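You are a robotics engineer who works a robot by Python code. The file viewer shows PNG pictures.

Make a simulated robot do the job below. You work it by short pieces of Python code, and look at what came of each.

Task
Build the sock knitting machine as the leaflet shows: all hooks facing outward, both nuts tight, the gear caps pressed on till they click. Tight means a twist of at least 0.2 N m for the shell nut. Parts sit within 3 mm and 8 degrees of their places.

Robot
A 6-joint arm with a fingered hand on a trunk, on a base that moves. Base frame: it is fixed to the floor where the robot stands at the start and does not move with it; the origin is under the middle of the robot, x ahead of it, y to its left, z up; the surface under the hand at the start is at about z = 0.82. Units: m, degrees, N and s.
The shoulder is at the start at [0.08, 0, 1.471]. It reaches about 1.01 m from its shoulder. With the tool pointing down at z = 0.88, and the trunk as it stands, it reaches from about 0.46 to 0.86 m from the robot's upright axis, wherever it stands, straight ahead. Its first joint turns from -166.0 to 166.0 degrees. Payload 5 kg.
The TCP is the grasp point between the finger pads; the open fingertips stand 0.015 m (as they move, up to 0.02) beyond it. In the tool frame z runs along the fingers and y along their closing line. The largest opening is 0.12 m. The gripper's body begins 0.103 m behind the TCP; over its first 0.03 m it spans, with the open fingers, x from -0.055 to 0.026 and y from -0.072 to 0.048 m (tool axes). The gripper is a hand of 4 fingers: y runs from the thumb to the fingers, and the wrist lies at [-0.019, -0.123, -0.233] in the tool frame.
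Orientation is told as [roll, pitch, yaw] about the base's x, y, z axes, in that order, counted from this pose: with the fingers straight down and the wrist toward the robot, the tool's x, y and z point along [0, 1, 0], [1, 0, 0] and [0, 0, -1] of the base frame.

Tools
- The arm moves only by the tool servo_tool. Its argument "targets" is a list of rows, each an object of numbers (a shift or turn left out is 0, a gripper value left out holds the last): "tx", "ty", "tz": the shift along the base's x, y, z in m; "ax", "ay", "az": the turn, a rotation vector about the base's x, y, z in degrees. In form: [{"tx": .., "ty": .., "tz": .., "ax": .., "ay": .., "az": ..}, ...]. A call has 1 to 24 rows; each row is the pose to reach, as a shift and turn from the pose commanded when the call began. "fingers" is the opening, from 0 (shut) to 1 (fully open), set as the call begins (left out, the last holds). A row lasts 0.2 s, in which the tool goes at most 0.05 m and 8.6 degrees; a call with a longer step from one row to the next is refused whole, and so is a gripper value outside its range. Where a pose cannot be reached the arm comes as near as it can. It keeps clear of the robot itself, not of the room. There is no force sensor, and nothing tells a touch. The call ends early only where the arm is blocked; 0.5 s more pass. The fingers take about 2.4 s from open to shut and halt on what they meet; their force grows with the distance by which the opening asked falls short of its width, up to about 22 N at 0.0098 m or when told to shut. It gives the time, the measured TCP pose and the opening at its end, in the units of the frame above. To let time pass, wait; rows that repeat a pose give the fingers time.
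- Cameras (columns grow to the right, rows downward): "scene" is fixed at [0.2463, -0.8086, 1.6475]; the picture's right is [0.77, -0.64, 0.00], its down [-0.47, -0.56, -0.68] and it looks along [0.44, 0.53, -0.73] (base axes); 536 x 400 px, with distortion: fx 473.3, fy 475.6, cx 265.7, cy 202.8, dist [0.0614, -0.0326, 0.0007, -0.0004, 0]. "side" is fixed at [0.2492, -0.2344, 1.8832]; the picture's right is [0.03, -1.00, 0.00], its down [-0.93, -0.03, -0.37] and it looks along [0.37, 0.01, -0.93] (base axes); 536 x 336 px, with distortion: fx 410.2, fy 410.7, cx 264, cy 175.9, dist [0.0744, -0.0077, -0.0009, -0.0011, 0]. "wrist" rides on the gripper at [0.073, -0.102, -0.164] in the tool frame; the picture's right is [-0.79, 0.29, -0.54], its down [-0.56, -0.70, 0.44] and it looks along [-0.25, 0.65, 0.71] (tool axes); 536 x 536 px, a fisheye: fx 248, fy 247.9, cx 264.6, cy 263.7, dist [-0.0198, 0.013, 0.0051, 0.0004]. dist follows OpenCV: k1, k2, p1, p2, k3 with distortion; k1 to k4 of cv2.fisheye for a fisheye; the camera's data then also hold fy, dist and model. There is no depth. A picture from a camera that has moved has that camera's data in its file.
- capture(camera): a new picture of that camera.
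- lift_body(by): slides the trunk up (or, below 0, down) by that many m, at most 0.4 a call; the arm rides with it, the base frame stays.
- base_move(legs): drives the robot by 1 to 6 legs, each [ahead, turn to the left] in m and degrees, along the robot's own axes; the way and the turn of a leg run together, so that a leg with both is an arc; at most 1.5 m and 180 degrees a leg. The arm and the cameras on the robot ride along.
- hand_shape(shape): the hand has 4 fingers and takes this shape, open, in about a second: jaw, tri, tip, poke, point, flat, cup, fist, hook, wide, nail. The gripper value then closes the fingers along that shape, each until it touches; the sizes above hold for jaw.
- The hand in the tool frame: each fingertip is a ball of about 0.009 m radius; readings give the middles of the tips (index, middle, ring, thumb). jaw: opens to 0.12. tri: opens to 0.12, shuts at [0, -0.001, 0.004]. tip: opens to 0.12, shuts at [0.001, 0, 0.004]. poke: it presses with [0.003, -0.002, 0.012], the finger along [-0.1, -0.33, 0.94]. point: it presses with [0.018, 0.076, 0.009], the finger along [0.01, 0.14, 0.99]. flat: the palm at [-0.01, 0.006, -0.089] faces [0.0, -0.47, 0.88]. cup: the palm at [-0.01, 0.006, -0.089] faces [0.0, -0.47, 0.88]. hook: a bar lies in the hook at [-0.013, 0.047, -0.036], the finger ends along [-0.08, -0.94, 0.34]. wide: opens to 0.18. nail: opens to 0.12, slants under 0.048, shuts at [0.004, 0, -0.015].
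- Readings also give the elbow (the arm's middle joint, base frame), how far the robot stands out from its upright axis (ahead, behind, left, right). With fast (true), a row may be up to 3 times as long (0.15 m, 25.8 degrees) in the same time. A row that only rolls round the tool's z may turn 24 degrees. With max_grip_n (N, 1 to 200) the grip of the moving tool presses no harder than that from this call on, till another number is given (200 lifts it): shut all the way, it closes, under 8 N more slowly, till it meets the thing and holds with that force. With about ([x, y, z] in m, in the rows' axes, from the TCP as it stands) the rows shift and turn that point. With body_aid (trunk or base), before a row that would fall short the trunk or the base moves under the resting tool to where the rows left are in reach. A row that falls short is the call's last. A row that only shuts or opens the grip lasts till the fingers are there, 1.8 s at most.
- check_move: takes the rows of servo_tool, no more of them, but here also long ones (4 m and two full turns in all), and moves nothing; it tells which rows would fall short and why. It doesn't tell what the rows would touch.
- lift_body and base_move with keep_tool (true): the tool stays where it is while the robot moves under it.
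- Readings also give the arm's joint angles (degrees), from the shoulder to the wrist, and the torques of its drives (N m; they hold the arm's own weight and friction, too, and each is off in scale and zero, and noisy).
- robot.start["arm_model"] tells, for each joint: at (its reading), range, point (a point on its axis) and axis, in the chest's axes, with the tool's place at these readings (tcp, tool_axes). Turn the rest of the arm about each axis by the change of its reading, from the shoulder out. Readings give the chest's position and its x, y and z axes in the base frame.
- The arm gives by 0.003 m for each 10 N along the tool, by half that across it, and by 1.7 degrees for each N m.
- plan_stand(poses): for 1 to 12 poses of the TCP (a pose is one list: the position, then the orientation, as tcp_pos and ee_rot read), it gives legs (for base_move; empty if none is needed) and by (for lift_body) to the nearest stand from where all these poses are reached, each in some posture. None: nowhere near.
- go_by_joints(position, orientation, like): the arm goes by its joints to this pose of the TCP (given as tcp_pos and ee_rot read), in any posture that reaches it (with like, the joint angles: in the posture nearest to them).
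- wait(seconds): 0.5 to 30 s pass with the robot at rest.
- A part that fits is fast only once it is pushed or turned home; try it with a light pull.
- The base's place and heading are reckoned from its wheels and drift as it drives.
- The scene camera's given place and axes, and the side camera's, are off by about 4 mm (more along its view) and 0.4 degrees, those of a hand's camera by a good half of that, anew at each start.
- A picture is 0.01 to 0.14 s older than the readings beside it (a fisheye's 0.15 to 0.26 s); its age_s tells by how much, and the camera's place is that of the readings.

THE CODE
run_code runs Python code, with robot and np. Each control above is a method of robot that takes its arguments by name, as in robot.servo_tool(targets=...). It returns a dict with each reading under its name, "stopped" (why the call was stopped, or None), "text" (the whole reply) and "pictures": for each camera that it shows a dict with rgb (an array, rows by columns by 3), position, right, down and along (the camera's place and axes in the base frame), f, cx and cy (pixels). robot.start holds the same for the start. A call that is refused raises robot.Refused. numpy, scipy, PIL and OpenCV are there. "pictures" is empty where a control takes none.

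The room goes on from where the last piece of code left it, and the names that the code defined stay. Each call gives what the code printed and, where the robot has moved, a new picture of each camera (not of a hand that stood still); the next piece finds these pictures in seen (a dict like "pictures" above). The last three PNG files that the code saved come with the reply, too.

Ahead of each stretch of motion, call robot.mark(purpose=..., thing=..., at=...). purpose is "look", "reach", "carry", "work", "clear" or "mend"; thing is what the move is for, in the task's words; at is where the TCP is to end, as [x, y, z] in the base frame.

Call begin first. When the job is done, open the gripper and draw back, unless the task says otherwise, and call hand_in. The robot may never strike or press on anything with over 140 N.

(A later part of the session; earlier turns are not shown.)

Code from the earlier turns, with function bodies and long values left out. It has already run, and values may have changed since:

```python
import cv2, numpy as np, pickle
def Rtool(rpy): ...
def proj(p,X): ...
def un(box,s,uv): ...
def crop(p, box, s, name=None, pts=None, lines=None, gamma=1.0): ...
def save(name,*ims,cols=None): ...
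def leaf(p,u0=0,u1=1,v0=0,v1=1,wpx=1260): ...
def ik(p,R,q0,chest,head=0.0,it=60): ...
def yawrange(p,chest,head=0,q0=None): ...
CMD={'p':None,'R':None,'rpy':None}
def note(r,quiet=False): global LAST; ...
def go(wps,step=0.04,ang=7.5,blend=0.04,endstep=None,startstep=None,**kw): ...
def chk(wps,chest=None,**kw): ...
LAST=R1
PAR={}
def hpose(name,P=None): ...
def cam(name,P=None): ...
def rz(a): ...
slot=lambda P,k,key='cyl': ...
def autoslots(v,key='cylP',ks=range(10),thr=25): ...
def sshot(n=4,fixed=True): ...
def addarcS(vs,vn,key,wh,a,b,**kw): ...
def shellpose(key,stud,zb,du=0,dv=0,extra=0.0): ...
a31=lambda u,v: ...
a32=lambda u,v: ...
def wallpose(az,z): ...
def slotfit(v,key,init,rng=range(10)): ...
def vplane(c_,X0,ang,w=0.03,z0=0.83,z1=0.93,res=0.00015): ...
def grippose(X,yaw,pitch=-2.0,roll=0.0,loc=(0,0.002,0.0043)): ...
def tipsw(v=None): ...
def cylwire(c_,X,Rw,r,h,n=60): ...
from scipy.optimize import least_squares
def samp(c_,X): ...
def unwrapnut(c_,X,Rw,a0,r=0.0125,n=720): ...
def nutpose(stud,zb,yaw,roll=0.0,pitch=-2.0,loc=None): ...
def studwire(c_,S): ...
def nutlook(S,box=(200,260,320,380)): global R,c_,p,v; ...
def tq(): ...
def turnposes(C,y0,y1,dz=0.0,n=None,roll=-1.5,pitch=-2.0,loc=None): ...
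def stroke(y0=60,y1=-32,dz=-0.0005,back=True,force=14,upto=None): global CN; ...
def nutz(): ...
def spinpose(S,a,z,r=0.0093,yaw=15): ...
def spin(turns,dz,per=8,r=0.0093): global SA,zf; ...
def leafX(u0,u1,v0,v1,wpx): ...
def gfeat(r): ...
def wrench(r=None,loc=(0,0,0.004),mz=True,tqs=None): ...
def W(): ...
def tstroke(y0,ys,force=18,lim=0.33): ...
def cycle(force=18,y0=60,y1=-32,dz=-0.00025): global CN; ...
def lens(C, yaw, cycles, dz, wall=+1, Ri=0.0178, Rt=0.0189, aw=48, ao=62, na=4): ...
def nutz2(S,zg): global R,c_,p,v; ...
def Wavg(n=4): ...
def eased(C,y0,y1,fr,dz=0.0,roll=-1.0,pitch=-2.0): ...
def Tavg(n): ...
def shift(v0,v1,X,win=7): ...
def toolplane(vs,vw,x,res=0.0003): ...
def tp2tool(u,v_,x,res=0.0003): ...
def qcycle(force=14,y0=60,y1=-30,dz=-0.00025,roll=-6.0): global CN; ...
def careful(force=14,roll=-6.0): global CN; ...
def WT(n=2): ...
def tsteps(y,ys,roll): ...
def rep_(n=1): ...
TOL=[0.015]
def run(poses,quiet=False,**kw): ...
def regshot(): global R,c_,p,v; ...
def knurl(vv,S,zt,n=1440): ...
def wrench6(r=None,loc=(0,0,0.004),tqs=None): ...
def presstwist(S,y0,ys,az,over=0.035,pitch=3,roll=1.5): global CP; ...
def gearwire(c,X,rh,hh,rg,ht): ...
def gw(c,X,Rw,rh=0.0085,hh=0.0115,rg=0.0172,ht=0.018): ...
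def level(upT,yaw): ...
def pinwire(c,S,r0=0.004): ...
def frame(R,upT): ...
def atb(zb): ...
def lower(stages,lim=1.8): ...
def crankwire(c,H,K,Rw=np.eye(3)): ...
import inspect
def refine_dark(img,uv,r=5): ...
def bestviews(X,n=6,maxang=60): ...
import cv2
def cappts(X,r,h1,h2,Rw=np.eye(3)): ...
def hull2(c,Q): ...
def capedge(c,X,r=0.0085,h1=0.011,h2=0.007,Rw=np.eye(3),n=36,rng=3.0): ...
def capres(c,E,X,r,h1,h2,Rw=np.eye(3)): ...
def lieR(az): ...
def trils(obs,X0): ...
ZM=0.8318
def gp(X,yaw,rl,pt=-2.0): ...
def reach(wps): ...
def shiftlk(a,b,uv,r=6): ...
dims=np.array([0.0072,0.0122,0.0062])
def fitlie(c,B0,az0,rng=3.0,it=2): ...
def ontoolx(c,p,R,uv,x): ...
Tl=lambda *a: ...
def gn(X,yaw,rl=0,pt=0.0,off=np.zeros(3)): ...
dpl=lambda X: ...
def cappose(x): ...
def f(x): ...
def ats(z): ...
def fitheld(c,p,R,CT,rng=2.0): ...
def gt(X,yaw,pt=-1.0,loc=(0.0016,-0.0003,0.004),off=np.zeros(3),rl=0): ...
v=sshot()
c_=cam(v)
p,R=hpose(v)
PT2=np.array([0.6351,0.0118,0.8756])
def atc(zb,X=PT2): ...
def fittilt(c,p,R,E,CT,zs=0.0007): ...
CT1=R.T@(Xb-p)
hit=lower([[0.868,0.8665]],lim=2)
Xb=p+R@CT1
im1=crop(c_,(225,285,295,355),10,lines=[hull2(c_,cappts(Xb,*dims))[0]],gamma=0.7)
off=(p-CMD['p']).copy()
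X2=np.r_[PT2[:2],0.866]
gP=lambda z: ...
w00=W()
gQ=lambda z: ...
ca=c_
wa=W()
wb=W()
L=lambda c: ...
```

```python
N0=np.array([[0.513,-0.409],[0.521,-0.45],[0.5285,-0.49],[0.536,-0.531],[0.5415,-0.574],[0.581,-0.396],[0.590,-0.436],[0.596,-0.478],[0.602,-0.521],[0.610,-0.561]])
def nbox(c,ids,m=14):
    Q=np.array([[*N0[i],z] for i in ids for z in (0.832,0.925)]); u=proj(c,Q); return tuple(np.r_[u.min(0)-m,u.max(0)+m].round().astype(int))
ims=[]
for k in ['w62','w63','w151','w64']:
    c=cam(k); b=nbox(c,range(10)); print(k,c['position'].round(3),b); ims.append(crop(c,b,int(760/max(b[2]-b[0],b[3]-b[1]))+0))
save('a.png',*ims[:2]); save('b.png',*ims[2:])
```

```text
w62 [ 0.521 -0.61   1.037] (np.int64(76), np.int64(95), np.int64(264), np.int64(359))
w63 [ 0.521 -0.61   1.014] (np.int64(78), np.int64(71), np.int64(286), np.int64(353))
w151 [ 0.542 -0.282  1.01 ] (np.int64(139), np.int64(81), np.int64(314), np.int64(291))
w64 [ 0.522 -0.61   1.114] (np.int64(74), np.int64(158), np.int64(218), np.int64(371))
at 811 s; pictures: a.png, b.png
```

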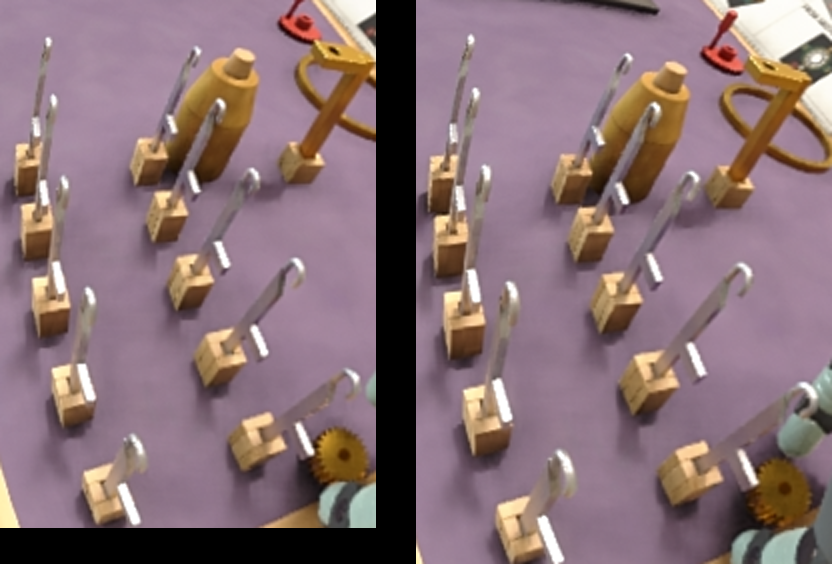

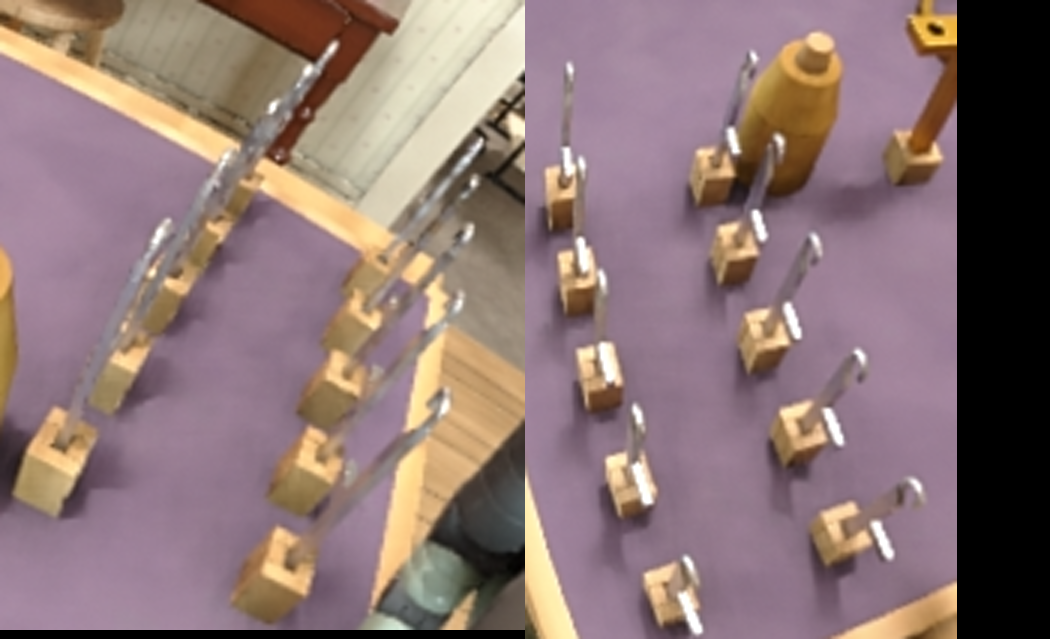

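```python
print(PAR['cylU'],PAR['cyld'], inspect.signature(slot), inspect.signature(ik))
print([ (k,slot(PAR,k,'cylU').mean(0).round(4) if np.ndim(slot(PAR,k,'cylU'))>1 else np.round(slot(PAR,k,'cylU'),4)) for k in range(10)])
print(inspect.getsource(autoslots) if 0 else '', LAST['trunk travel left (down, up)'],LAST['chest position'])
ch=np.array(LAST['chest position']); c3=np.r_[ch[:2],1.558]
CC=np.array([0.5222,0.0198]); TH=[-4.1+36*k for k in range(10)]
for th in TH:
    X=CC+0.0458*np.array([np.cos(np.radians(th)),np.sin(np.radians(th))])
    print('slot',round(th),'A yaw',round((th+90+180)%360-180),'B yaw',round((th-90+180)%360-180),[[q[1] for q in yawrange(np.r_[X,z],c3,12.6)] for z in (0.955,0.985)])
for i in range(10): print('n',i,[[q[1] for q in yawrange(np.r_[N0[i],z],c3,12.6)] for z in (0.90,0.93)])
```

```text
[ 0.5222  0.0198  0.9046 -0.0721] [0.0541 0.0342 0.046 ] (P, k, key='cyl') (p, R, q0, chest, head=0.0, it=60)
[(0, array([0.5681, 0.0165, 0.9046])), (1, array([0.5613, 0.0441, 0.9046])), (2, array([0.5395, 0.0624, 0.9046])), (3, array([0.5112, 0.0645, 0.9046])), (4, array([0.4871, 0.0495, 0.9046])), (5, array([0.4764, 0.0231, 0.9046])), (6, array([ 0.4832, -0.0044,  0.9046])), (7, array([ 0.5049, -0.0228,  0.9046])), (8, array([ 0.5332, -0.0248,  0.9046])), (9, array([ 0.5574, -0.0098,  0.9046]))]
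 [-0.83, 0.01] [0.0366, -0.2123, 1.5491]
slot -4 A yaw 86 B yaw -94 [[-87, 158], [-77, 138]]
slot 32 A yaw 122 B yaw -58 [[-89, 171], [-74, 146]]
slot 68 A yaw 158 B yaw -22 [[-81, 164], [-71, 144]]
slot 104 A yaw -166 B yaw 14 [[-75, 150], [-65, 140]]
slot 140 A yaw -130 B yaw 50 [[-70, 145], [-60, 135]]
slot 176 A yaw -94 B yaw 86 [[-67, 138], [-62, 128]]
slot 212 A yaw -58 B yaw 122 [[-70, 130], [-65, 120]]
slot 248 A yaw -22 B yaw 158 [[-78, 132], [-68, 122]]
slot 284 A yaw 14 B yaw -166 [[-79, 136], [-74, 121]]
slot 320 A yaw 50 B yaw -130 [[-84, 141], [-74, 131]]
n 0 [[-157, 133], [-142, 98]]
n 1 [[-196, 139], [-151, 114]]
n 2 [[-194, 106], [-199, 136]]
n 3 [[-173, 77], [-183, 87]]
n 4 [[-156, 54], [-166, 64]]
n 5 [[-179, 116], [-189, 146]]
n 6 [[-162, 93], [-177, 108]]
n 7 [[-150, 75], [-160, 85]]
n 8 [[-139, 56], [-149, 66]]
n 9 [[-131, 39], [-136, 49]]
at 811 s; pictures: none, as the robot has not moved
```

```python
c=cam('w63'); ims=[]
for i in (8,9):
    b=nbox(c,[i],18); ims.append(crop(c,b,7))
save('a.png',*ims)
c=cam('w151'); ims=[]
for i in (0,5):
    b=nbox(c,[i],16); ims.append(crop(c,b,7))
save('b.png',*ims)
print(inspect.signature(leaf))
bv=bestviews(np.array([0.55,-0.48,0.89]),12,70); print([(round(a,3),k,cam(k)['position'].round(2).tolist()) for a,k,b in bv])
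```

```text
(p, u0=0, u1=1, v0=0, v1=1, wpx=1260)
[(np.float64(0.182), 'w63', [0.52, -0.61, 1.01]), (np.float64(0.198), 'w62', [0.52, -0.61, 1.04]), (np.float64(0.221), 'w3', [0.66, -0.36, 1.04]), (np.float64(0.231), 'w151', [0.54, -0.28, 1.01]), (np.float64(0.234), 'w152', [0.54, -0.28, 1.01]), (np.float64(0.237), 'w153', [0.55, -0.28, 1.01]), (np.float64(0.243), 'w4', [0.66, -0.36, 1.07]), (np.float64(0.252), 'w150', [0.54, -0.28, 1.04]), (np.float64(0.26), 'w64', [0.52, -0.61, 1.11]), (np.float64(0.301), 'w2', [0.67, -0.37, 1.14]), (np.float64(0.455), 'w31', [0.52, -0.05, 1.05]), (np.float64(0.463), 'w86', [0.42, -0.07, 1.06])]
at 811 s; pictures: a.png, b.png
```

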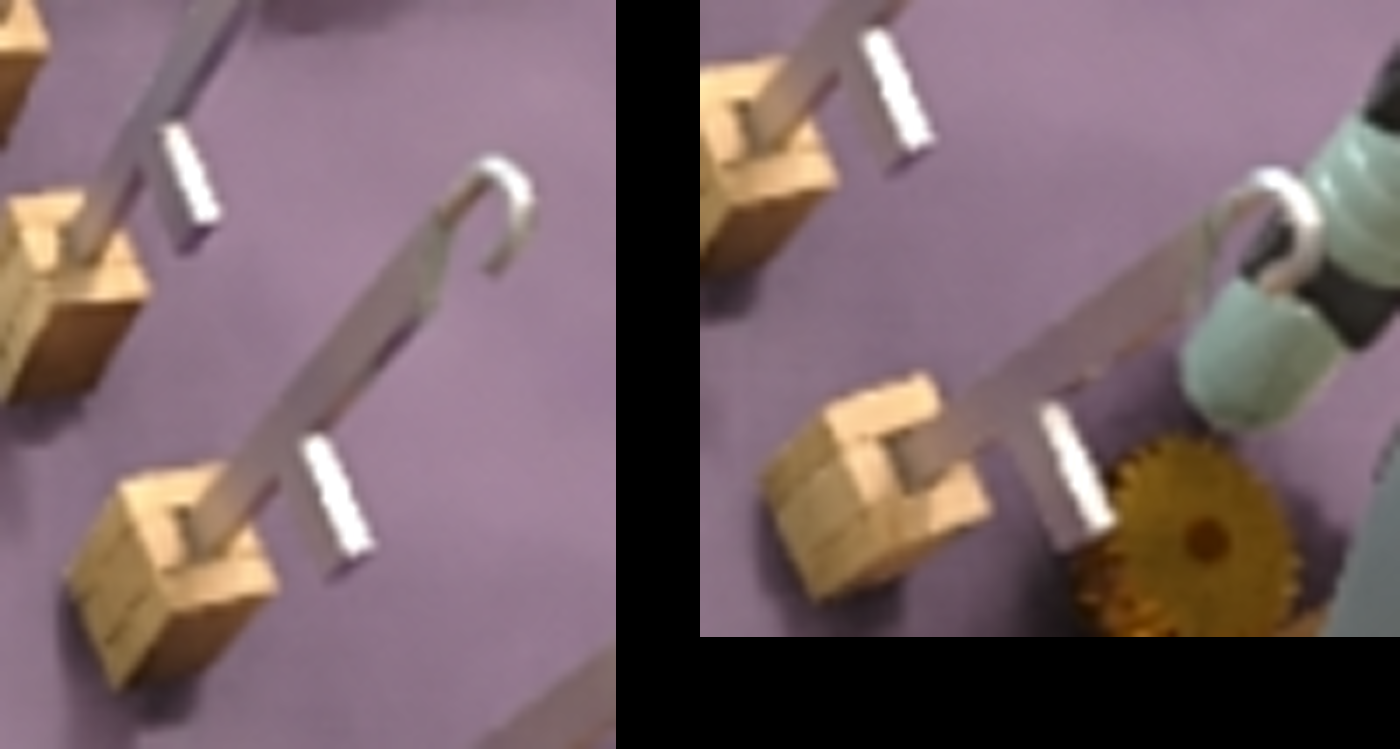

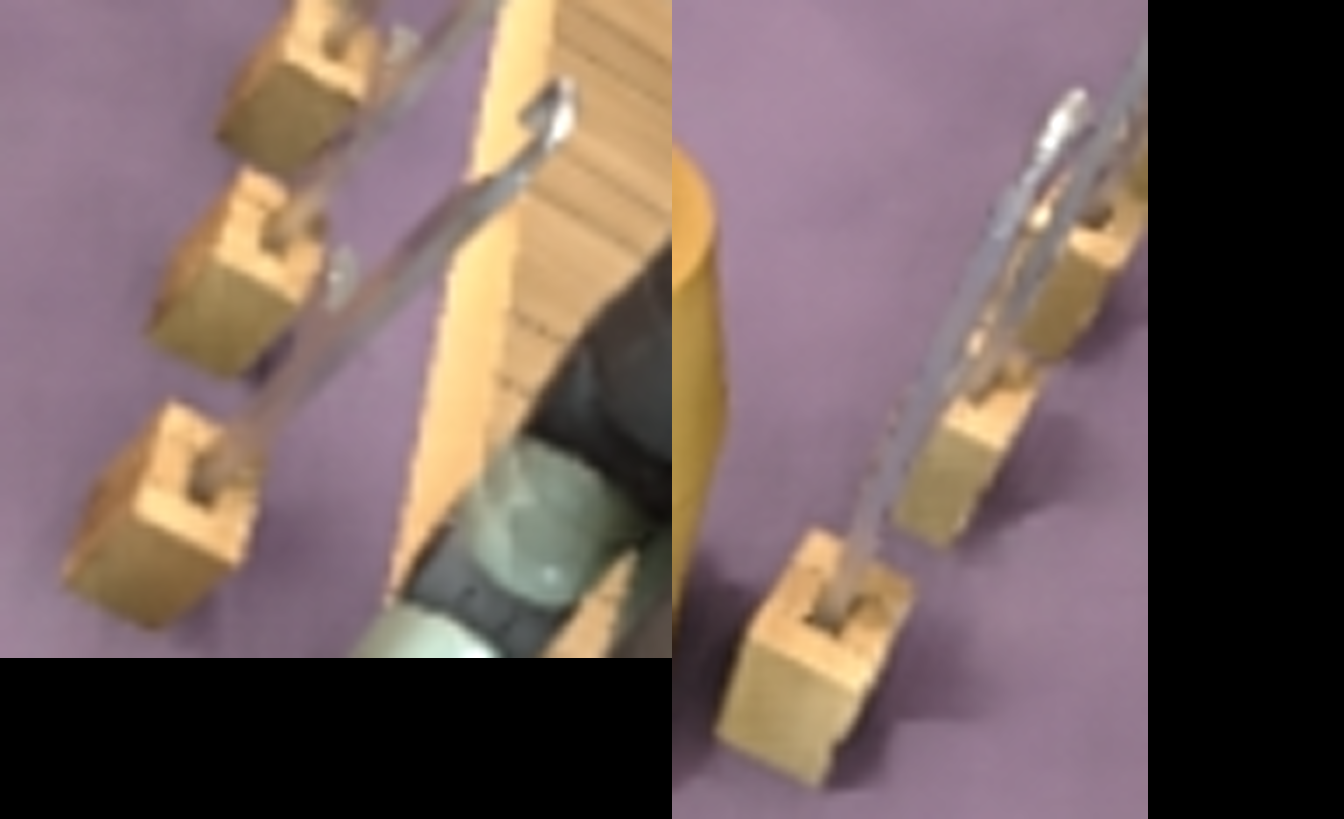

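```python
c=cam('w63'); b8=nbox(c,[8],18); b9=nbox(c,[9],18)
def hcorn(x,y,az,a,b,z):
    u=np.array([np.cos(np.radians(az)),np.sin(np.radians(az))]); w=np.array([-u[1],u[0]])
    return np.array([[*(np.array([x,y])+sa*a*u+sb*b*w),z] for sa,sb in [(-1,-1),(-1,1),(1,1),(1,-1)]])
# corners order: back-near(-x side), back-far, front-far, front-near
o8=dict(top={0:(120,487),2:(280,585),3:(172,610)},bot={3:(118,688),0:(65,575)})
o9=dict(top={0:(825-700,412),1:(925-700,372),2:(992-700,512),3:(878-700,552)},bot={3:(822-700,602),0:(762-700,478)})
def f(x):
    out=[]
    for o,b,q in [(o8,b8,x[3:6]),(o9,b9,x[6:9])]:
        T=hcorn(q[0],q[1],q[2]*1e3,x[0],x[1],x[2]); Bo=hcorn(q[0],q[1],q[2]*1e3,x[0],x[1],ZM)
        for k,uv in o['top'].items(): out+=list(proj(c,T[k][None])[0]-un(b,7,uv))
        for k,uv in o['bot'].items(): out+=list(proj(c,Bo[k][None])[0]-un(b,7,uv))
    return np.array(out)
s=least_squares(f,[0.007,0.006,0.8545,*N0[8],-0.079,*N0[9],-0.079],x_scale=1e-3); print(s.x,np.std(s.fun)); HD=s.x[:3]; hs=s.x.copy()
def planeimg(c,x,y,az,off=0.0,s0=-0.012,s1=0.022,z0=0.845,z1=0.93,res=0.00012):
    u=np.array([np.cos(np.radians(az)),np.sin(np.radians(az)),0]); w=np.array([-u[1],u[0],0])
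    ss=np.arange(s0,s1,res); zz=np.arange(z1,z0,-res); S_,Z_=np.meshgrid(ss,zz)
    Q=np.array([x,y,0])+S_[...,None]*u+off*w+Z_[...,None]*np.array([0,0,1.]); uv=proj(c,Q.reshape(-1,3)).reshape(*S_.shape,2).astype(np.float32)
    im=cv2.remap(np.clip(c['rgb'],0,255).astype(np.uint8),uv[...,0],uv[...,1],cv2.INTER_CUBIC).copy()
    for z in np.arange(0.85,0.93,0.01): r_=int((z1-z)/res); im[r_,::4]=(0,255,0)
    for s_ in np.arange(-0.01,0.021,0.005): k=int((s_-s0)/res); im[::6,k]=(0,255,0)
    from PIL import Image; return Image.fromarray(im)
print(type(crop(c,b8,2)))
save('a.png',*[planeimg(cam(k),hs[j],hs[j+1],hs[j+2]*1e3,-0.001) for k in ('w63','w62') for j in (3,6)],cols=4)
```

```text
[ 0.0083  0.0072  0.8521  0.6039 -0.5198 -0.0782  0.6115 -0.5616 -0.0794] 0.4334939746209111
<class 'numpy.ndarray'>
Traceback (most recent call last):
  File "code252", line 25, in <module>
    save('a.png',*[planeimg(cam(k),hs[j],hs[j+1],hs[j+2]*1e3,-0.001) for k in ('w63','w62') for j in (3,6)],cols=4)
    ~~~~^^^^^^^^^^^^^^^^^^^^^^^^^^^^^^^^^^^^^^^^^^^^^^^^^^^^^^^^^^^^^^^^^^^^^^^^^^^^^^^^^^^^^^^^^^^^^^^^^^^^^^^^^^^
AttributeError: 'Image' object has no attribute 'shape'. Did you mean: 'save'?
at 811 s; pictures: none, as the robot has not moved
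```

```python
_pi=planeimg
planeimg=lambda *a,**k:np.array(_pi(*a,**k))
save('a.png',*[planeimg(cam(k),hs[j],hs[j+1],hs[j+2]*1e3,-0.001) for k in ('w63','w62') for j in (3,6)],cols=4)
```

```text
at 811 s; pictures: a.png
```

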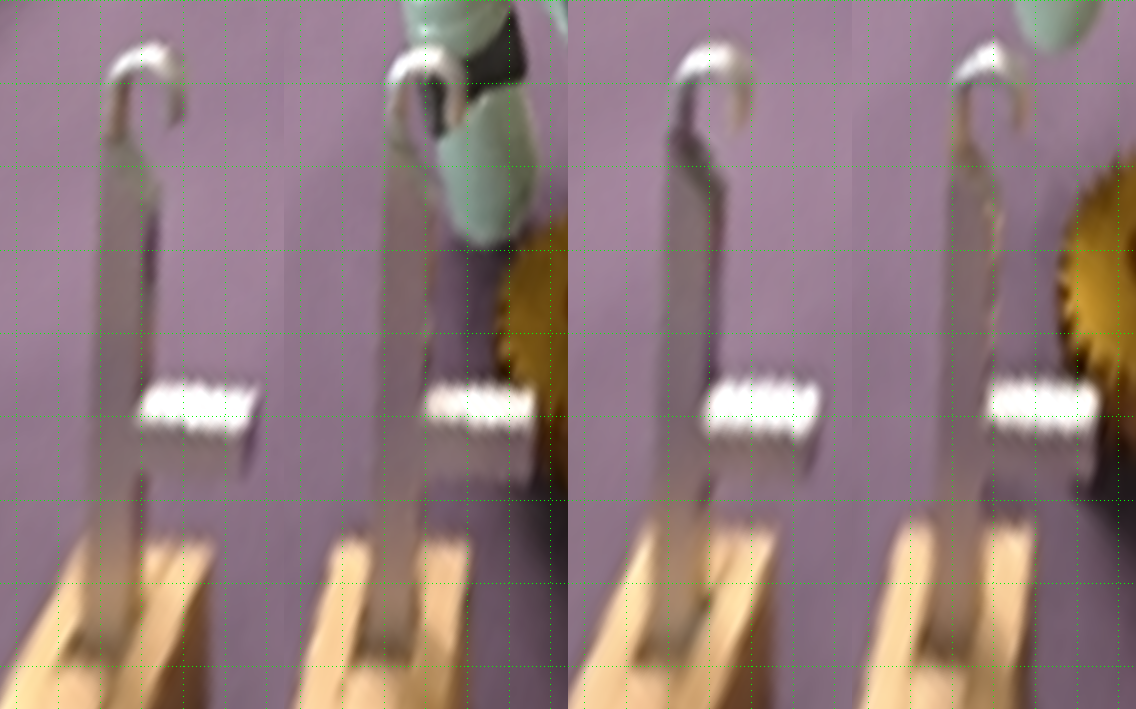

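```python
N0=N0+np.array([0.0015,0.0003])
def feas(X,e,cz,q0):
    c3=np.r_[ch[:2],cz]; r=ik(np.array(X),Rtool(e),q0,c3,12.6); return r
print(feas(np.r_[N0[2],0.92],[0,-1,-90],1.549,np.array([23.8,-5.6,0,97,-37,-83,79.])))
```

```text
(array([ 35.5804,   6.9979,   0.    ,  89.6895, -34.9646, -81.5496,  67.5783]), np.float64(1.924927053178283e-06))
at 811 s; pictures: none, as the robot has not moved
```

```python
def solveyaw(X,yaw,cz,pt=-1):
    q=np.array([23.8,-5.6,0,97,-37,-83,79.]); er=0
    for y in np.r_[np.arange(-90,yaw,-10),yaw]:
        q,er=feas(X,[0,pt,y],cz,q)
    return q,er
for cz in (1.555,1.535,1.515):
    print('chest',cz)
    for i in (1,2,3,4,5,6,7):
        out=[]
        for z in (0.903,0.93,0.945,0.96):
            q,er=solveyaw(np.r_[N0[i],z],-174,cz); out.append('%.0fmm q4=%.0f q6=%.0f'%(er*1e3,q[3],q[5]))
        print(' n',i,out, 'q7',q[6].round())
```

```text
chest 1.555
 n 1 ['0mm q4=48 q6=-113', '22mm q4=55 q6=-115', '39mm q4=59 q6=-115', '55mm q4=62 q6=-115'] q7 145.0
 n 2 ['0mm q4=37 q6=-108', '0mm q4=46 q6=-114', '12mm q4=50 q6=-115', '28mm q4=54 q6=-115'] q7 142.0
 n 3 ['3mm q4=14 q6=-95', '0mm q4=32 q6=-107', '0mm q4=38 q6=-111', '0mm q4=43 q6=-114'] q7 141.0
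 n 4 ['25mm q4=26 q6=-101', '12mm q4=2 q6=-91', '6mm q4=12 q6=-97', '0mm q4=24 q6=-104'] q7 142.0
 n 5 ['0mm q4=25 q6=-105', '0mm q4=39 q6=-114', '13mm q4=43 q6=-115', '32mm q4=48 q6=-115'] q7 155.0
 n 6 ['14mm q4=4 q6=-94', '0mm q4=22 q6=-105', '0mm q4=31 q6=-111', '0mm q4=37 q6=-115'] q7 153.0
 n 7 ['29mm q4=23 q6=-104', '16mm q4=23 q6=-105', '9mm q4=2 q6=-95', '0mm q4=14 q6=-103'] q7 153.0
chest 1.535
 n 1 ['14mm q4=54 q6=-115', '44mm q4=60 q6=-115', '60mm q4=63 q6=-115', '76mm q4=66 q6=-115'] q7 143.0
 n 2 ['0mm q4=44 q6=-112', '17mm q4=52 q6=-115', '34mm q4=55 q6=-115', '50mm q4=58 q6=-115'] q7 141.0
 n 3 ['0mm q4=29 q6=-105', '0mm q4=40 q6=-112', '1mm q4=44 q6=-115', '18mm q4=48 q6=-115'] q7 140.0
 n 4 ['14mm q4=27 q6=-103', '1mm q4=14 q6=-99', '0mm q4=27 q6=-106', '0mm q4=34 q6=-110'] q7 139.0
 n 5 ['0mm q4=36 q6=-112', '19mm q4=45 q6=-115', '38mm q4=49 q6=-115', '56mm q4=53 q6=-115'] q7 153.0
 n 6 ['1mm q4=9 q6=-98', '0mm q4=33 q6=-112', '6mm q4=39 q6=-115', '25mm q4=43 q6=-115'] q7 151.0
 n 7 ['20mm q4=2 q6=-94', '50mm q4=13 q6=-101', '0mm q4=21 q6=-107', '0mm q4=30 q6=-112'] q7 150.0
chest 1.515
 n 1 ['37mm q4=58 q6=-115', '66mm q4=64 q6=-115', '82mm q4=67 q6=-115', '97mm q4=70 q6=-115'] q7 141.0
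 n 2 ['9mm q4=50 q6=-115', '39mm q4=56 q6=-115', '55mm q4=59 q6=-115', '70mm q4=62 q6=-115'] q7 139.0
 n 3 ['0mm q4=38 q6=-110', '6mm q4=46 q6=-115', '23mm q4=49 q6=-115', '39mm q4=53 q6=-115'] q7 138.0
 n 4 ['41mm q4=13 q6=-98', '0mm q4=30 q6=-108', '0mm q4=36 q6=-112', '0mm q4=40 q6=-115'] q7 137.0
 n 5 ['10mm q4=43 q6=-115', '44mm q4=50 q6=-115', '62mm q4=54 q6=-115', '79mm q4=57 q6=-115'] q7 152.0
 n 6 ['0mm q4=30 q6=-110', '13mm q4=40 q6=-115', '32mm q4=45 q6=-115', '49mm q4=48 q6=-115'] q7 149.0
 n 7 ['11mm q4=5 q6=-97', '0mm q4=25 q6=-109', '0mm q4=32 q6=-114', '14mm q4=38 q6=-115'] q7 148.0
at 811 s; pictures: none, as the robot has not moved
```

```python
def solveyaw(X,yaw,cz,rl=0,pt=-1):
    q=np.array([23.8,-5.6,0,97,-37,-83,79.]); er=0
    for y in np.r_[np.arange(-90,yaw,-10),yaw]:
        q,er=feas(X,[rl,pt,y],cz,q)
    return q,er
for rl in (12,20):
  for cz in (1.555,1.54):
    print('roll',rl,'chest',cz)
    for i in (1,2,3,4,5,6,7,8):
        out=[]
        for z in (0.903,0.93,0.945,0.96):
            q,er=solveyaw(np.r_[N0[i],z],-174,cz,rl); out.append('%.0fmm %.0f %.0f'%(er*1e3,q[3],q[5]))
        print(' n',i,out, 'q',q.round())
```

```text
roll 12 chest 1.555
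 n 1 ['0mm 54 -112', '10mm 60 -115', '25mm 63 -115', '39mm 66 -115'] q [  31.   26.    0.   66.  -28. -115.  151.]
 n 2 ['0mm 46 -107', '0mm 53 -113', '1mm 57 -115', '16mm 60 -115'] q [  34.   30.    0.   60.  -29. -115.  149.]
 n 3 ['0mm 34 -101', '0mm 44 -107', '0mm 48 -110', '0mm 52 -113'] q [  38.   34.    0.   52.  -30. -113.  147.]
 n 4 ['10mm 18 -93', '0mm 29 -100', '0mm 36 -104', '0mm 41 -107'] q [  41.   40.    0.   41.  -31. -107.  147.]
 n 5 ['0mm 34 -106', '0mm 44 -113', '8mm 48 -115', '25mm 52 -115'] q [  24.   35.    0.   52.  -23. -115.  161.]
 n 6 ['2mm 10 -94', '0mm 34 -108', '0mm 40 -111', '0mm 44 -115'] q [  28.   39.    0.   44.  -24. -115.  159.]
 n 7 ['20mm 7 -92', '1mm 7 -94', '0mm 27 -104', '0mm 34 -109'] q [  31.   44.    0.   34.  -25. -109.  158.]
 n 8 ['34mm 2 -89', '17mm 28 -103', '12mm 2 -91', '2mm 2 -92'] q [ 35.  60.   0.   2. -26. -92. 162.]
roll 12 chest 1.54
 n 1 ['0mm 57 -115', '25mm 63 -115', '39mm 66 -115', '54mm 69 -115'] q [  31.   26.    0.   69.  -29. -115.  149.]
 n 2 ['0mm 50 -110', '1mm 57 -115', '16mm 60 -115', '30mm 63 -115'] q [  34.   30.    0.   63.  -30. -115.  147.]
 n 3 ['0mm 40 -105', '0mm 48 -110', '0mm 52 -113', '3mm 55 -115'] q [  38.   34.    0.   55.  -31. -115.  146.]
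 n 4 ['0mm 20 -95', '0mm 36 -104', '0mm 41 -107', '0mm 46 -110'] q [  41.   39.    0.   46.  -31. -110.  145.]
 n 5 ['0mm 40 -110', '8mm 48 -115', '25mm 52 -115', '41mm 56 -115'] q [  24.   34.    0.   56.  -24. -115.  160.]
 n 6 ['0mm 28 -104', '0mm 40 -111', '0mm 44 -115', '15mm 48 -115'] q [  28.   38.    0.   48.  -25. -115.  157.]
 n 7 ['10mm 19 -99', '0mm 27 -104', '0mm 34 -109', '0mm 40 -112'] q [  31.   42.    0.   40.  -26. -112.  156.]
 n 8 ['27mm 19 -98', '12mm 2 -91', '29mm 12 -97', '0mm 24 -104'] q [  35.   51.    0.   24.  -27. -104.  156.]
roll 20 chest 1.555
 n 1 ['0mm 55 -110', '0mm 61 -115', '13mm 64 -115', '27mm 67 -115'] q [  28.   24.    0.   67.  -33. -115.  156.]
 n 2 ['0mm 48 -106', '0mm 55 -111', '0mm 59 -113', '4mm 62 -115'] q [  32.   28.    0.   62.  -34. -115.  154.]
 n 3 ['0mm 38 -100', '0mm 47 -106', '0mm 51 -109', '0mm 55 -111'] q [  35.   32.    0.   55.  -35. -111.  152.]
 n 4 ['0mm 17 -90', '0mm 36 -100', '0mm 41 -103', '0mm 46 -106'] q [  39.   37.    0.   46.  -36. -106.  151.]
 n 5 ['2mm 34 -105', '0mm 44 -112', '0mm 49 -115', '16mm 53 -115'] q [  21.   33.    0.   53.  -28. -115.  166.]
 n 6 ['5mm 16 -96', '0mm 36 -107', '0mm 41 -110', '0mm 46 -113'] q [  25.   37.    0.   46.  -30. -113.  164.]
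 n 7 ['17mm 19 -96', '0mm 22 -99', '0mm 32 -105', '0mm 38 -108'] q [  29.   41.    0.   38.  -31. -108.  162.]
 n 8 ['30mm 20 -96', '16mm 19 -97', '5mm 2 -87', '0mm 22 -100'] q [  32.   49.    0.   22.  -31. -100.  164.]
roll 20 chest 1.54
 n 1 ['0mm 58 -113', '13mm 64 -115', '27mm 67 -115', '40mm 70 -115'] q [  28.   24.    0.   70.  -34. -115.  154.]
 n 2 ['0mm 52 -109', '0mm 59 -113', '4mm 62 -115', '17mm 65 -115'] q [  32.   27.    0.   65.  -35. -115.  152.]
 n 3 ['0mm 43 -104', '0mm 51 -109', '0mm 55 -111', '0mm 58 -114'] q [  35.   31.    0.   58.  -36. -114.  150.]
 n 4 ['0mm 30 -97', '0mm 41 -103', '0mm 46 -106', '0mm 50 -109'] q [  39.   36.    0.   50.  -36. -109.  150.]
 n 5 ['0mm 40 -109', '0mm 49 -115', '16mm 53 -115', '32mm 56 -115'] q [  21.   33.    0.   56.  -29. -115.  164.]
 n 6 ['0mm 30 -103', '0mm 41 -110', '0mm 46 -113', '7mm 50 -115'] q [  25.   36.    0.   50.  -30. -115.  162.]
 n 7 ['4mm 2 -87', '0mm 32 -105', '0mm 38 -108', '0mm 43 -112'] q [  29.   40.    0.   43.  -31. -112.  160.]
 n 8 ['21mm 2 -88', '5mm 2 -87', '0mm 22 -100', '0mm 31 -105'] q [  32.   46.    0.   31.  -32. -105.  160.]
at 811 s; pictures: none, as the robot has not moved
```

```python
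def nprofile():
    a=np.linspace(np.pi,0,12)
    return [np.array([(-2.6,80),(-2.6,0),(2.6,0),(2.6,40),(14.6,40),(14.6,47),(2.6,47),(2.6,73),(-0.6,80)])*1e-3,np.r_[[(-1.6,80)],np.c_[1.8+3.4*np.cos(a),86.5+3.4*np.sin(a)],[(5.0,82)]]*1e-3]
def nframe(az,la=0,lb=0):
    u=np.array([np.cos(np.radians(az)),np.sin(np.radians(az)),0]); w=np.array([-u[1],u[0],0]); z=np.array([0,0,1.])+u*np.tan(np.radians(la))+w*np.tan(np.radians(lb)); z/=np.linalg.norm(z)
    u=u-z*(u@z); u/=np.linalg.norm(u); return np.c_[u,np.cross(z,u),z]
def nwire(c,Bo,F): return [proj(c,Bo+np.c_[q[:,0],np.zeros(len(q)),q[:,1]]@F.T) for q in nprofile()]
def hwire(c,x,y,az):
    T=hcorn(x,y,az,HD[0],HD[1],HD[2]); return [proj(c,np.r_[T,T[:1]])]
NLOCT=np.array([0.0015,-0.002,0.004])
def gnd(X,yaw,rl=0,pt=-1.0,off=np.zeros(3)):
    g=grippose(X,yaw,pitch=pt,roll=rl,loc=NLOCT); return (g[0]-off,g[1])
robot.mark(purpose='clear',thing='gear cap',at=[float(CMD['p'][0]),float(CMD['p'][1]),0.93])
run([gQ(0.878)]*2,fingers=0.17,quiet=True)
G0=gnd(np.r_[N0[0],0.900],5)
wp=[(CMD['p']+[0,0,0.045],np.array([0,-1,16])),(np.array([0.55,-0.27,0.955]),np.array([0,-1,8])),gnd(np.r_[N0[0],0.945],5)]
print(chk(wp+[G0]))
robot.mark(purpose='reach',thing='needle',at=[float(x) for x in G0[0]])
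go(wp,startstep=0.012,endstep=0.012,blend=0.02)
v=sshot(); c_=cam(v); p,R=hpose(v); t=tipsw(v); print(LAST['fingertips'],p-CMD['p'])
bx=(185,285,285,375)
save('a.png',crop(c_,bx,8,lines=nwire(c_,np.r_[N0[0],ZM],nframe(-79))+hwire(c_,*N0[0],-79)),crop(c_,bx,8))
```

```text
rows 15 max ik err 0.0 qmin [ -8.  -6.   0.  86.  -3. -75. -50.] qmax [ 54.   7.   0. 110.  28. -55.   5.] max dq 6.4
True
t 815.1 stop None tcp [0.5151, -0.4093, 0.9477] [0.2, -0.7, 4.8] err mm [-1.5  0.7 -1.3] w 0.0172 q [54.2, -1.2, 0.0, 104.1, 27.2, -76.5, -46.4] tq [-0.36, 11.56, -0.16, 10.69, 0.83, 0.78, 0.11] chest z 1.5491
  TEXT: ["joints allow a turn about the tool's z of: [140.0, -80.0]"]
w162 hand-tcp mm [ 0.9 -0.8 -0.9] rot [-0.   -0.5   4.81] [ 0.1 -0.7  4.8]
[[0.0009, 0.0198, 0.0061], [-0.0111, -0.0052, -0.0564], [-0.0333, -0.0092, -0.0655], [-0.0004, -0.0201, 0.0044]] [-0.0012  0.0008 -0.0015]
at 816 s; pictures: scene, wrist, side, a.png
```

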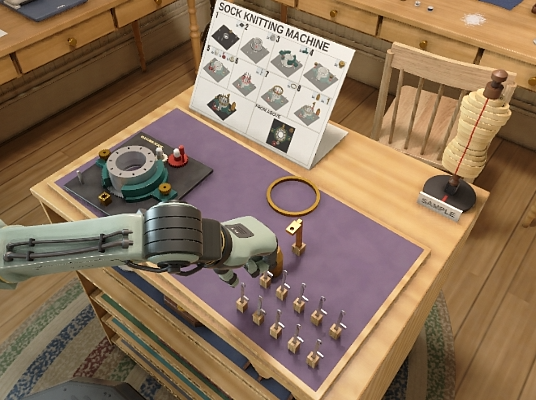

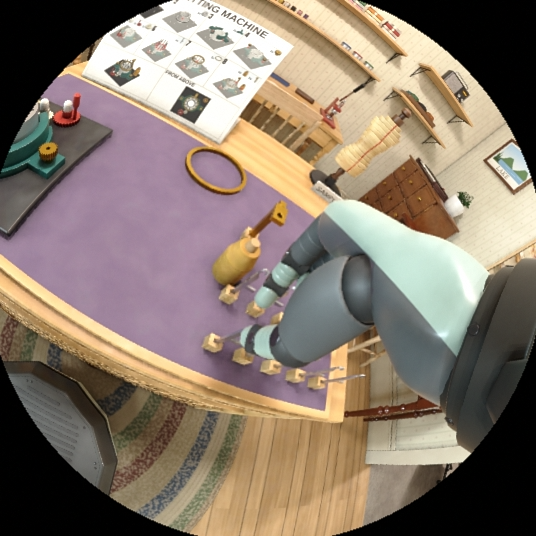

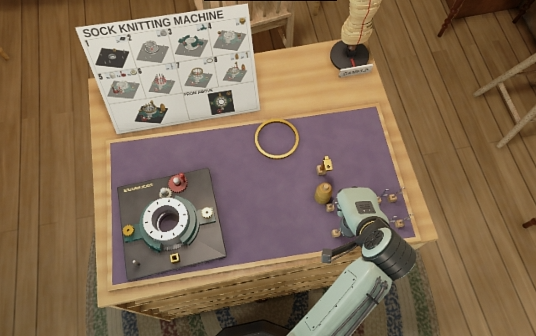

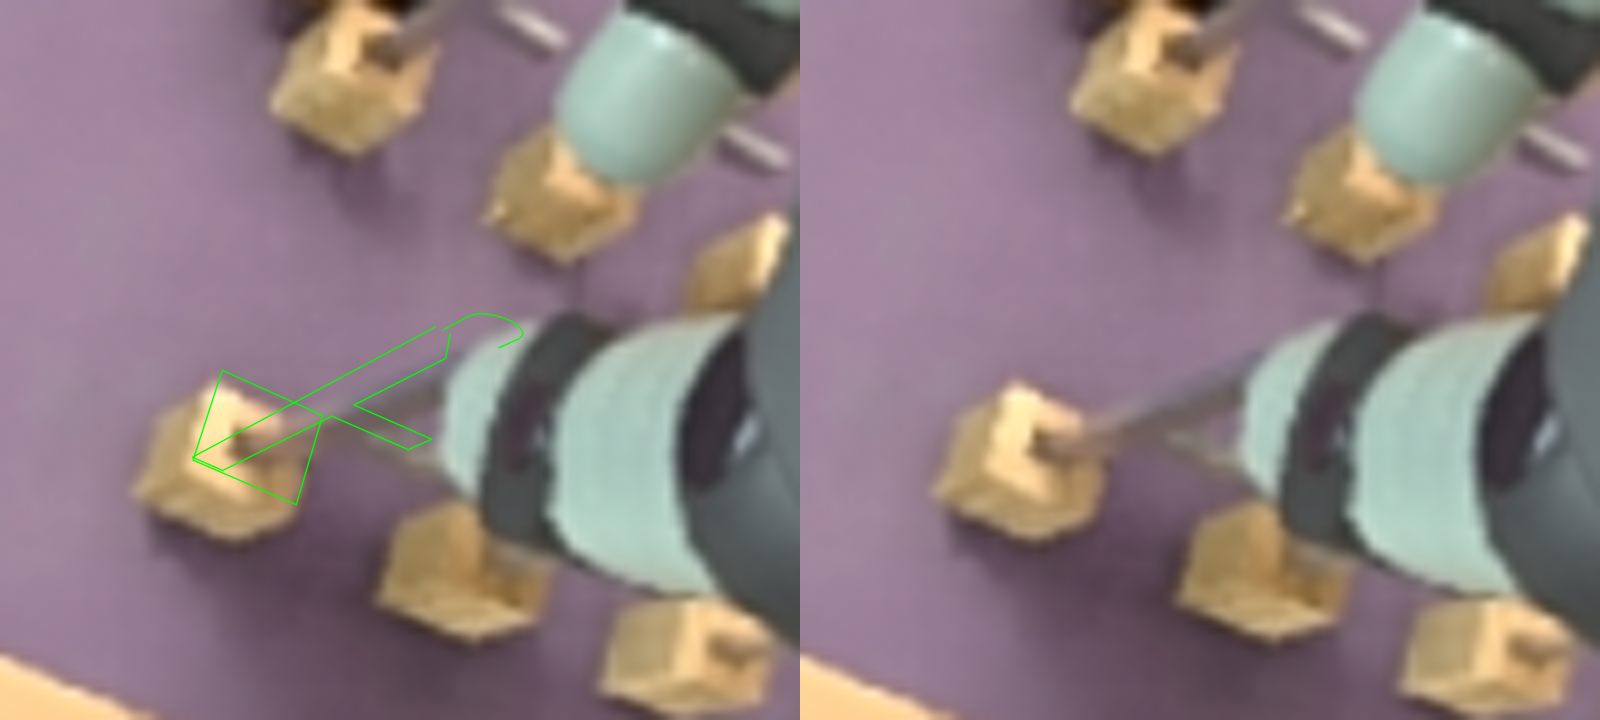

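```python
Xg=np.r_[N0[0],0.900]+R@np.array([-0.0025,-0.002,0]); Xg[2]=0.900; off=(p-CMD['p']).copy()
go([gnd(Xg+[0,0,0.025],5,off=off),gnd(Xg,5,off=off)],step=0.015,endstep=0.006,blend=0.003)
v=sshot(); c_=cam(v); p,R=hpose(v); t=tipsw(v); print(LAST['fingertips'],p-CMD['p'],W())
bx=(205,275,305,365)
save('a.png',crop(c_,bx,8,lines=nwire(c_,np.r_[N0[0],ZM],nframe(-79,2,-1.7))+hwire(c_,*N0[0],-79)),crop(c_,bx,8))
```

```text
t 817.0 stop None tcp [0.5154, -0.4133, 0.9038] [0.2, -0.6, 4.8] err mm [-0.6  0.2 -1.7] w 0.0172 q [54.6, -1.1, 0.0, 96.6, 28.3, -70.1, -50.3] tq [0.12, 12.25, -0.3, 11.0, 0.86, 0.79, 0.04] chest z 1.5491
  TEXT: ["joints allow a turn about the tool's z of: [160.0, -110.0]"]
w163 hand-tcp mm [-1.  -0.5 -0.4] rot [ 0.07 -0.57  4.74] [ 0.1 -0.7  4.8]
[[0.0009, 0.0198, 0.0061], [-0.0111, -0.0052, -0.0564], [-0.0333, -0.0092, -0.0655], [-0.0004, -0.0201, 0.0044]] [-0.0007  0.0001 -0.0017] [-0.3   0.12 -0.47 -0.03]
at 818 s; pictures: scene, wrist, side, a.png
```

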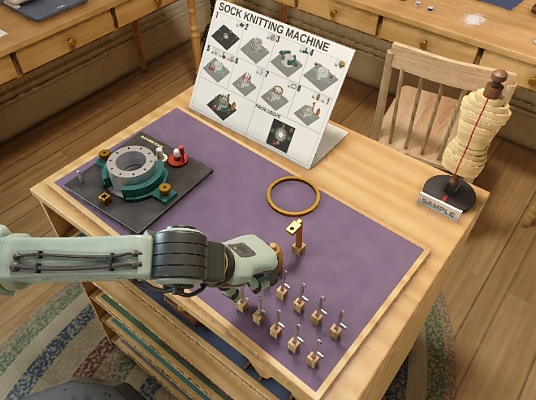

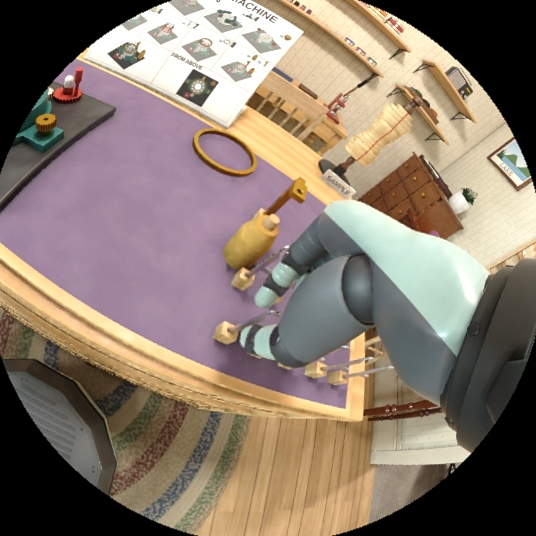

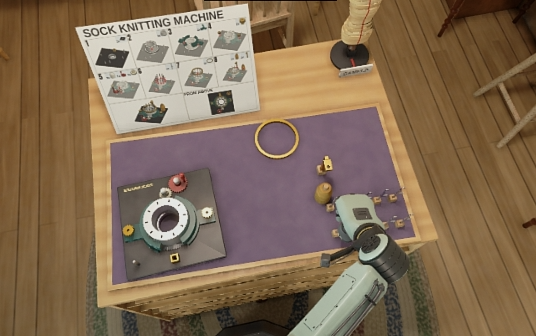

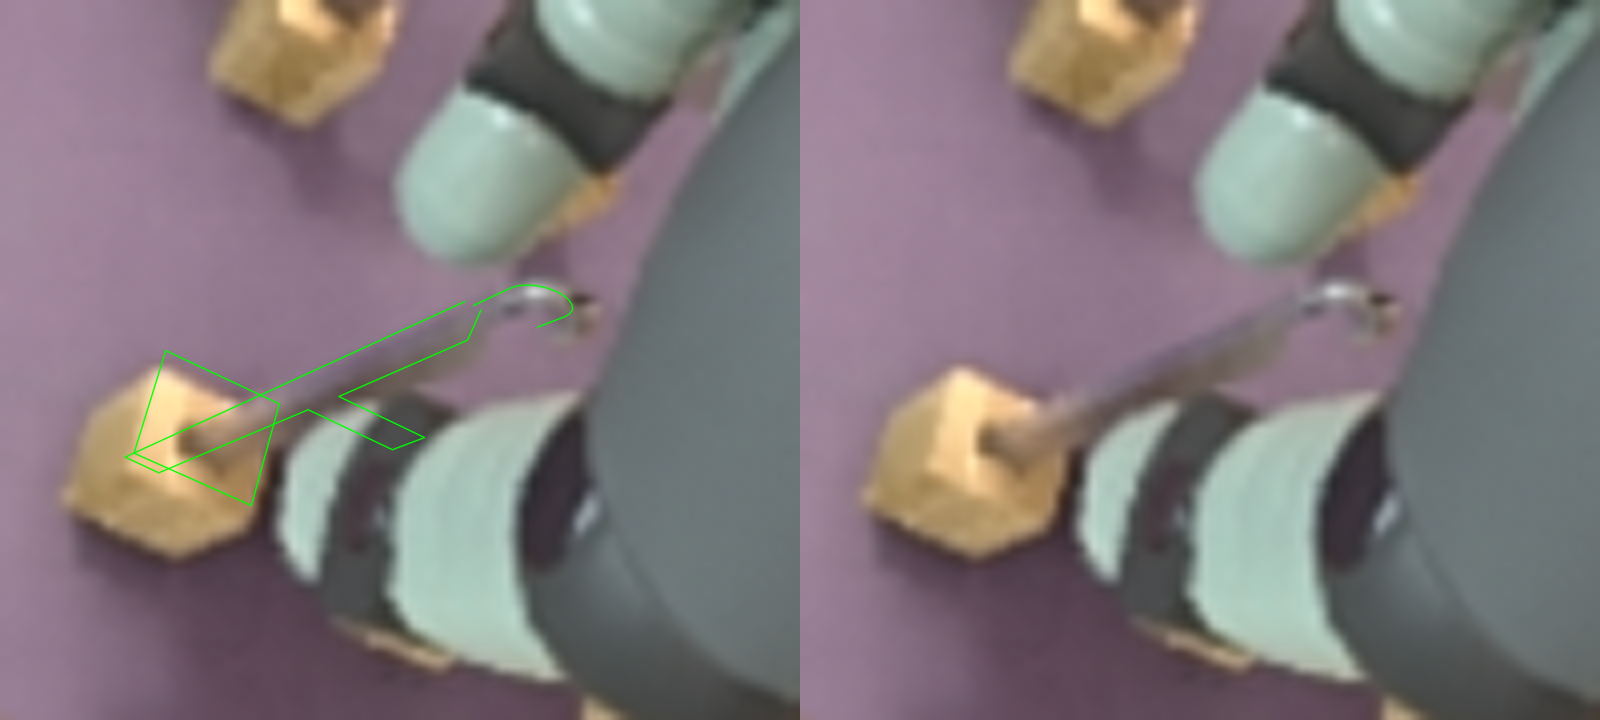

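```python
def segd(P_,polys):
    out=[]
    for q in P_:
        best=1e9
        for L_ in polys:
            A_=L_[:-1]; B_=L_[1:]; d=B_-A_; tt=np.clip(((q-A_)*d).sum(1)/(d*d).sum(1),0,1); dd=np.linalg.norm(A_+tt[:,None]*d-q,axis=1).min(); best=min(best,dd)
        out.append(best)
    return np.array(out)
def shifted(c,d):
    c2=dict(c); c2['position']=c['position']+d; return c2
c163,c151,c63=cam('w163'),cam('w151'),cam('w63'); b151=nbox(c151,[0],16); b63=nbox(c63,[0],14)
save('a.png',crop(c63,b63,8),crop(c163,(210,295,290,350),11))
print(b63)
```

```text
(np.int64(79), np.int64(71), np.int64(123), np.int64(185))
at 818 s; pictures: a.png
```

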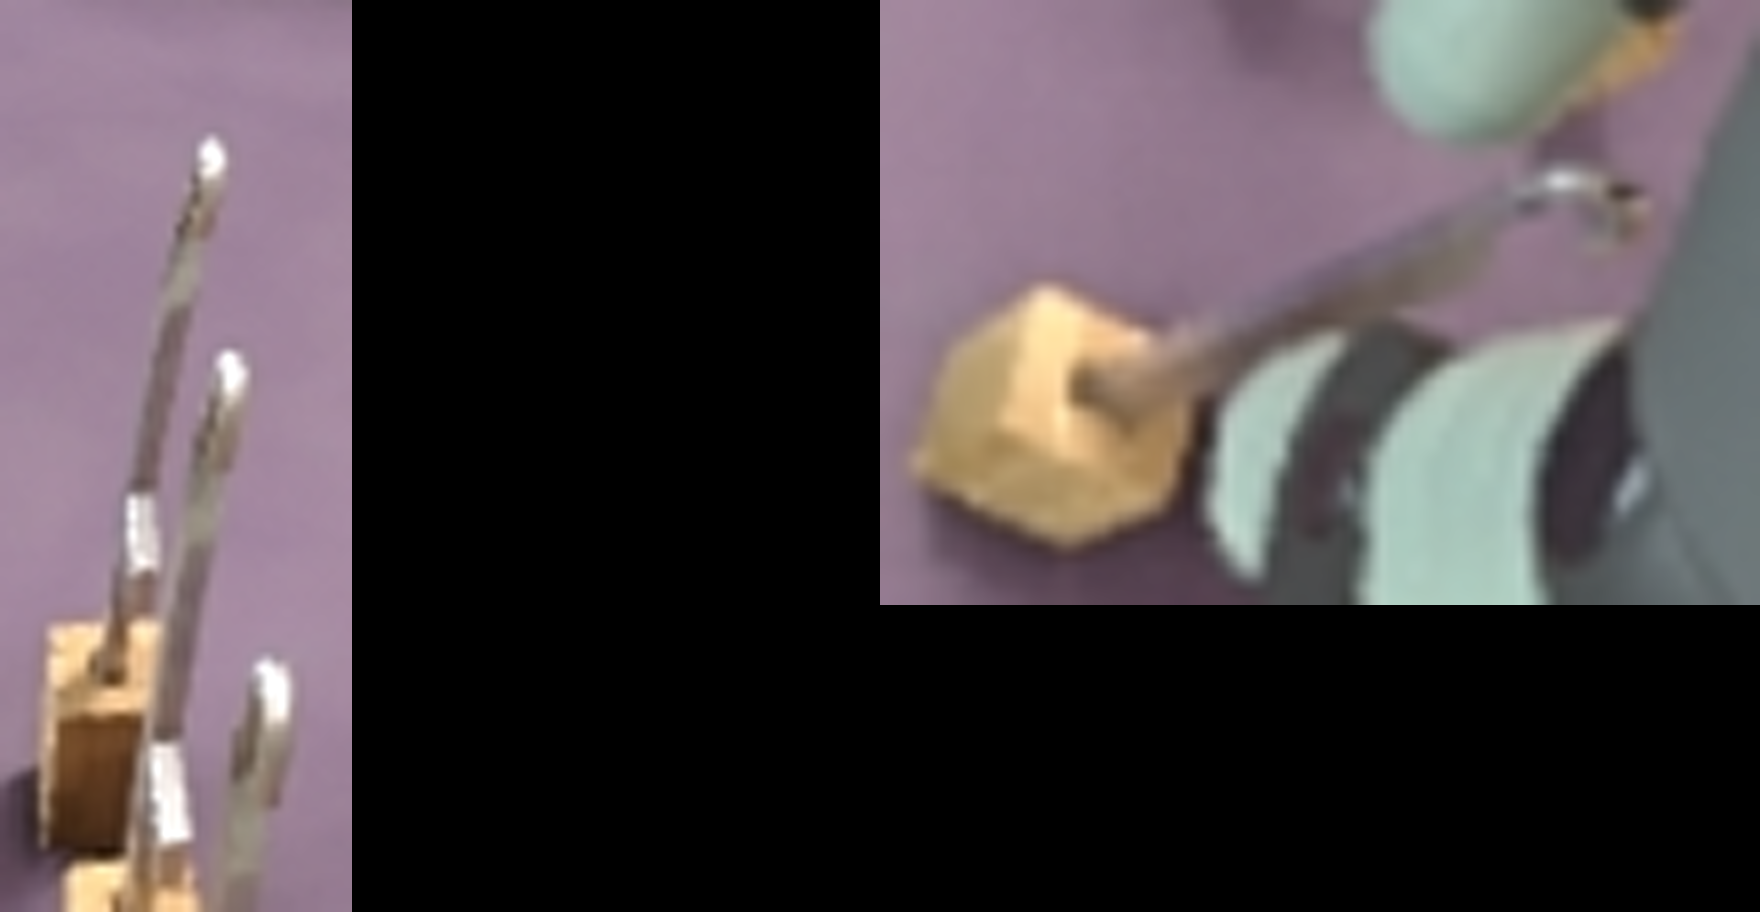

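```python
bA=(210,295,290,350); U=lambda b,s_,L_,dx=0:np.array([un(b,s_,(q[0]-dx,q[1])) for q in L_])
OB={'w163':dict(top={1:(162,285),0:(123,430),3:(288,505)},bot={0:(32,463),3:(185,548)},b=bA,s=11,hook=U(bA,11,[(1525,198),(1562,183),(1605,188),(1630,208),(1603,232)],880),sh=U(bA,11,[(1170,372),(1310,305),(1440,248)],880)),
'w151':dict(top={1:(135,508),0:(238,562),2:(172,400)},bot={1:(62,578),0:(155,630)},b=b151,s=7,hook=U(b151,7,[(545,145),(565,118),(565,90),(527,120)]),sh=U(b151,7,[(245,440),(350,320),(460,215)])),
'w63':dict(top={0:(50,625),3:(58,714)},bot={3:(52,852)},b=b63,s=8,hook=U(b63,8,[(212,150)]),sh=U(b63,8,[(120,600),(155,420),(180,290)]),butt=U(b63,8,[(138,498),(146,566)]))}
CV={k:cam(k) for k in OB}
def f(x):
    hx,hy,haz,bx_,by_,az,la,lb,dz,zh=x[:10]; F=nframe(az*1e3,la*1e3,lb*1e3); Bo=np.array([bx_,by_,ZM+dz]); out=[]
    for j,(k,o) in enumerate(OB.items()):
        d=np.zeros(3) if j==0 else x[10+3*(j-1):13+3*(j-1)]; c=shifted(CV[k],d); out+=list(d/0.0015*0.4)
        T=hcorn(hx,hy,haz*1e3,HD[0],HD[1],zh); Bt=hcorn(hx,hy,haz*1e3,HD[0],HD[1],ZM)
        for i,uv in o['top'].items(): out+=list(proj(c,T[i][None])[0]-un(o['b'],o['s'],uv))
        for i,uv in o['bot'].items(): out+=list(proj(c,Bt[i][None])[0]-un(o['b'],o['s'],uv))
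        out+=list(segd(o['hook'],[nwire(c,Bo,F)[1]])); out+=list(segd(o['sh'],[proj(c,Bo+np.outer([0.01,0.04,0.08],F[:,2]))]))
        if k=='w63': out+=list(proj(c,(Bo+F@[0.0018,0,0.090])[None])[0]-o['hook'][0])+list((proj(c,Bo+np.array([[0.0026,0,0.047],[0.0146,0,0.047]])@F.T)-o['butt']).ravel()*0.5)
    S_=Bo+F[:,2]*(zh-Bo[2]); out+=list((S_[:2]-[hx,hy])/0.0007*0.4)+[(az-haz)/0.006*0.4]
    return np.array(out)
s=least_squares(f,np.r_[N0[0],-0.079,N0[0],-0.079,0.002,-0.0017,0,HD[2],np.zeros(6)],x_scale=1e-3); print(s.x,np.std(s.fun))
x=s.x; F0=nframe(x[5]*1e3,x[6]*1e3,x[7]*1e3); Bo0=np.array([x[3],x[4],ZM+x[8]]); G=Bo0+F0[:,2]*0.068; print('grip pt',G,'in tool',R.T@(G-p))
save('a.png',crop(c163,bA,10,lines=nwire(c163,Bo0,F0)+hwire(c163,x[0],x[1],x[2]*1e3)),crop(c151,b151,6,lines=nwire(shifted(c151,x[10:13]),Bo0,F0)),crop(c63,b63,6,lines=nwire(shifted(c63,x[13:16]),Bo0,F0)),cols=3)
```

```text
[ 0.5116 -0.4091 -0.0802  0.5115 -0.4083 -0.0782  0.0032 -0.0005  0.0015  0.8531 -0.0014  0.0017  0.0012 -0.0003  0.0002 -0.001 ] 0.3240590686518436
grip pt [ 0.5117 -0.4121  0.9012] in tool [ 0.0016 -0.0034  0.0026]
at 818 s; pictures: none, as the robot has not moved
```

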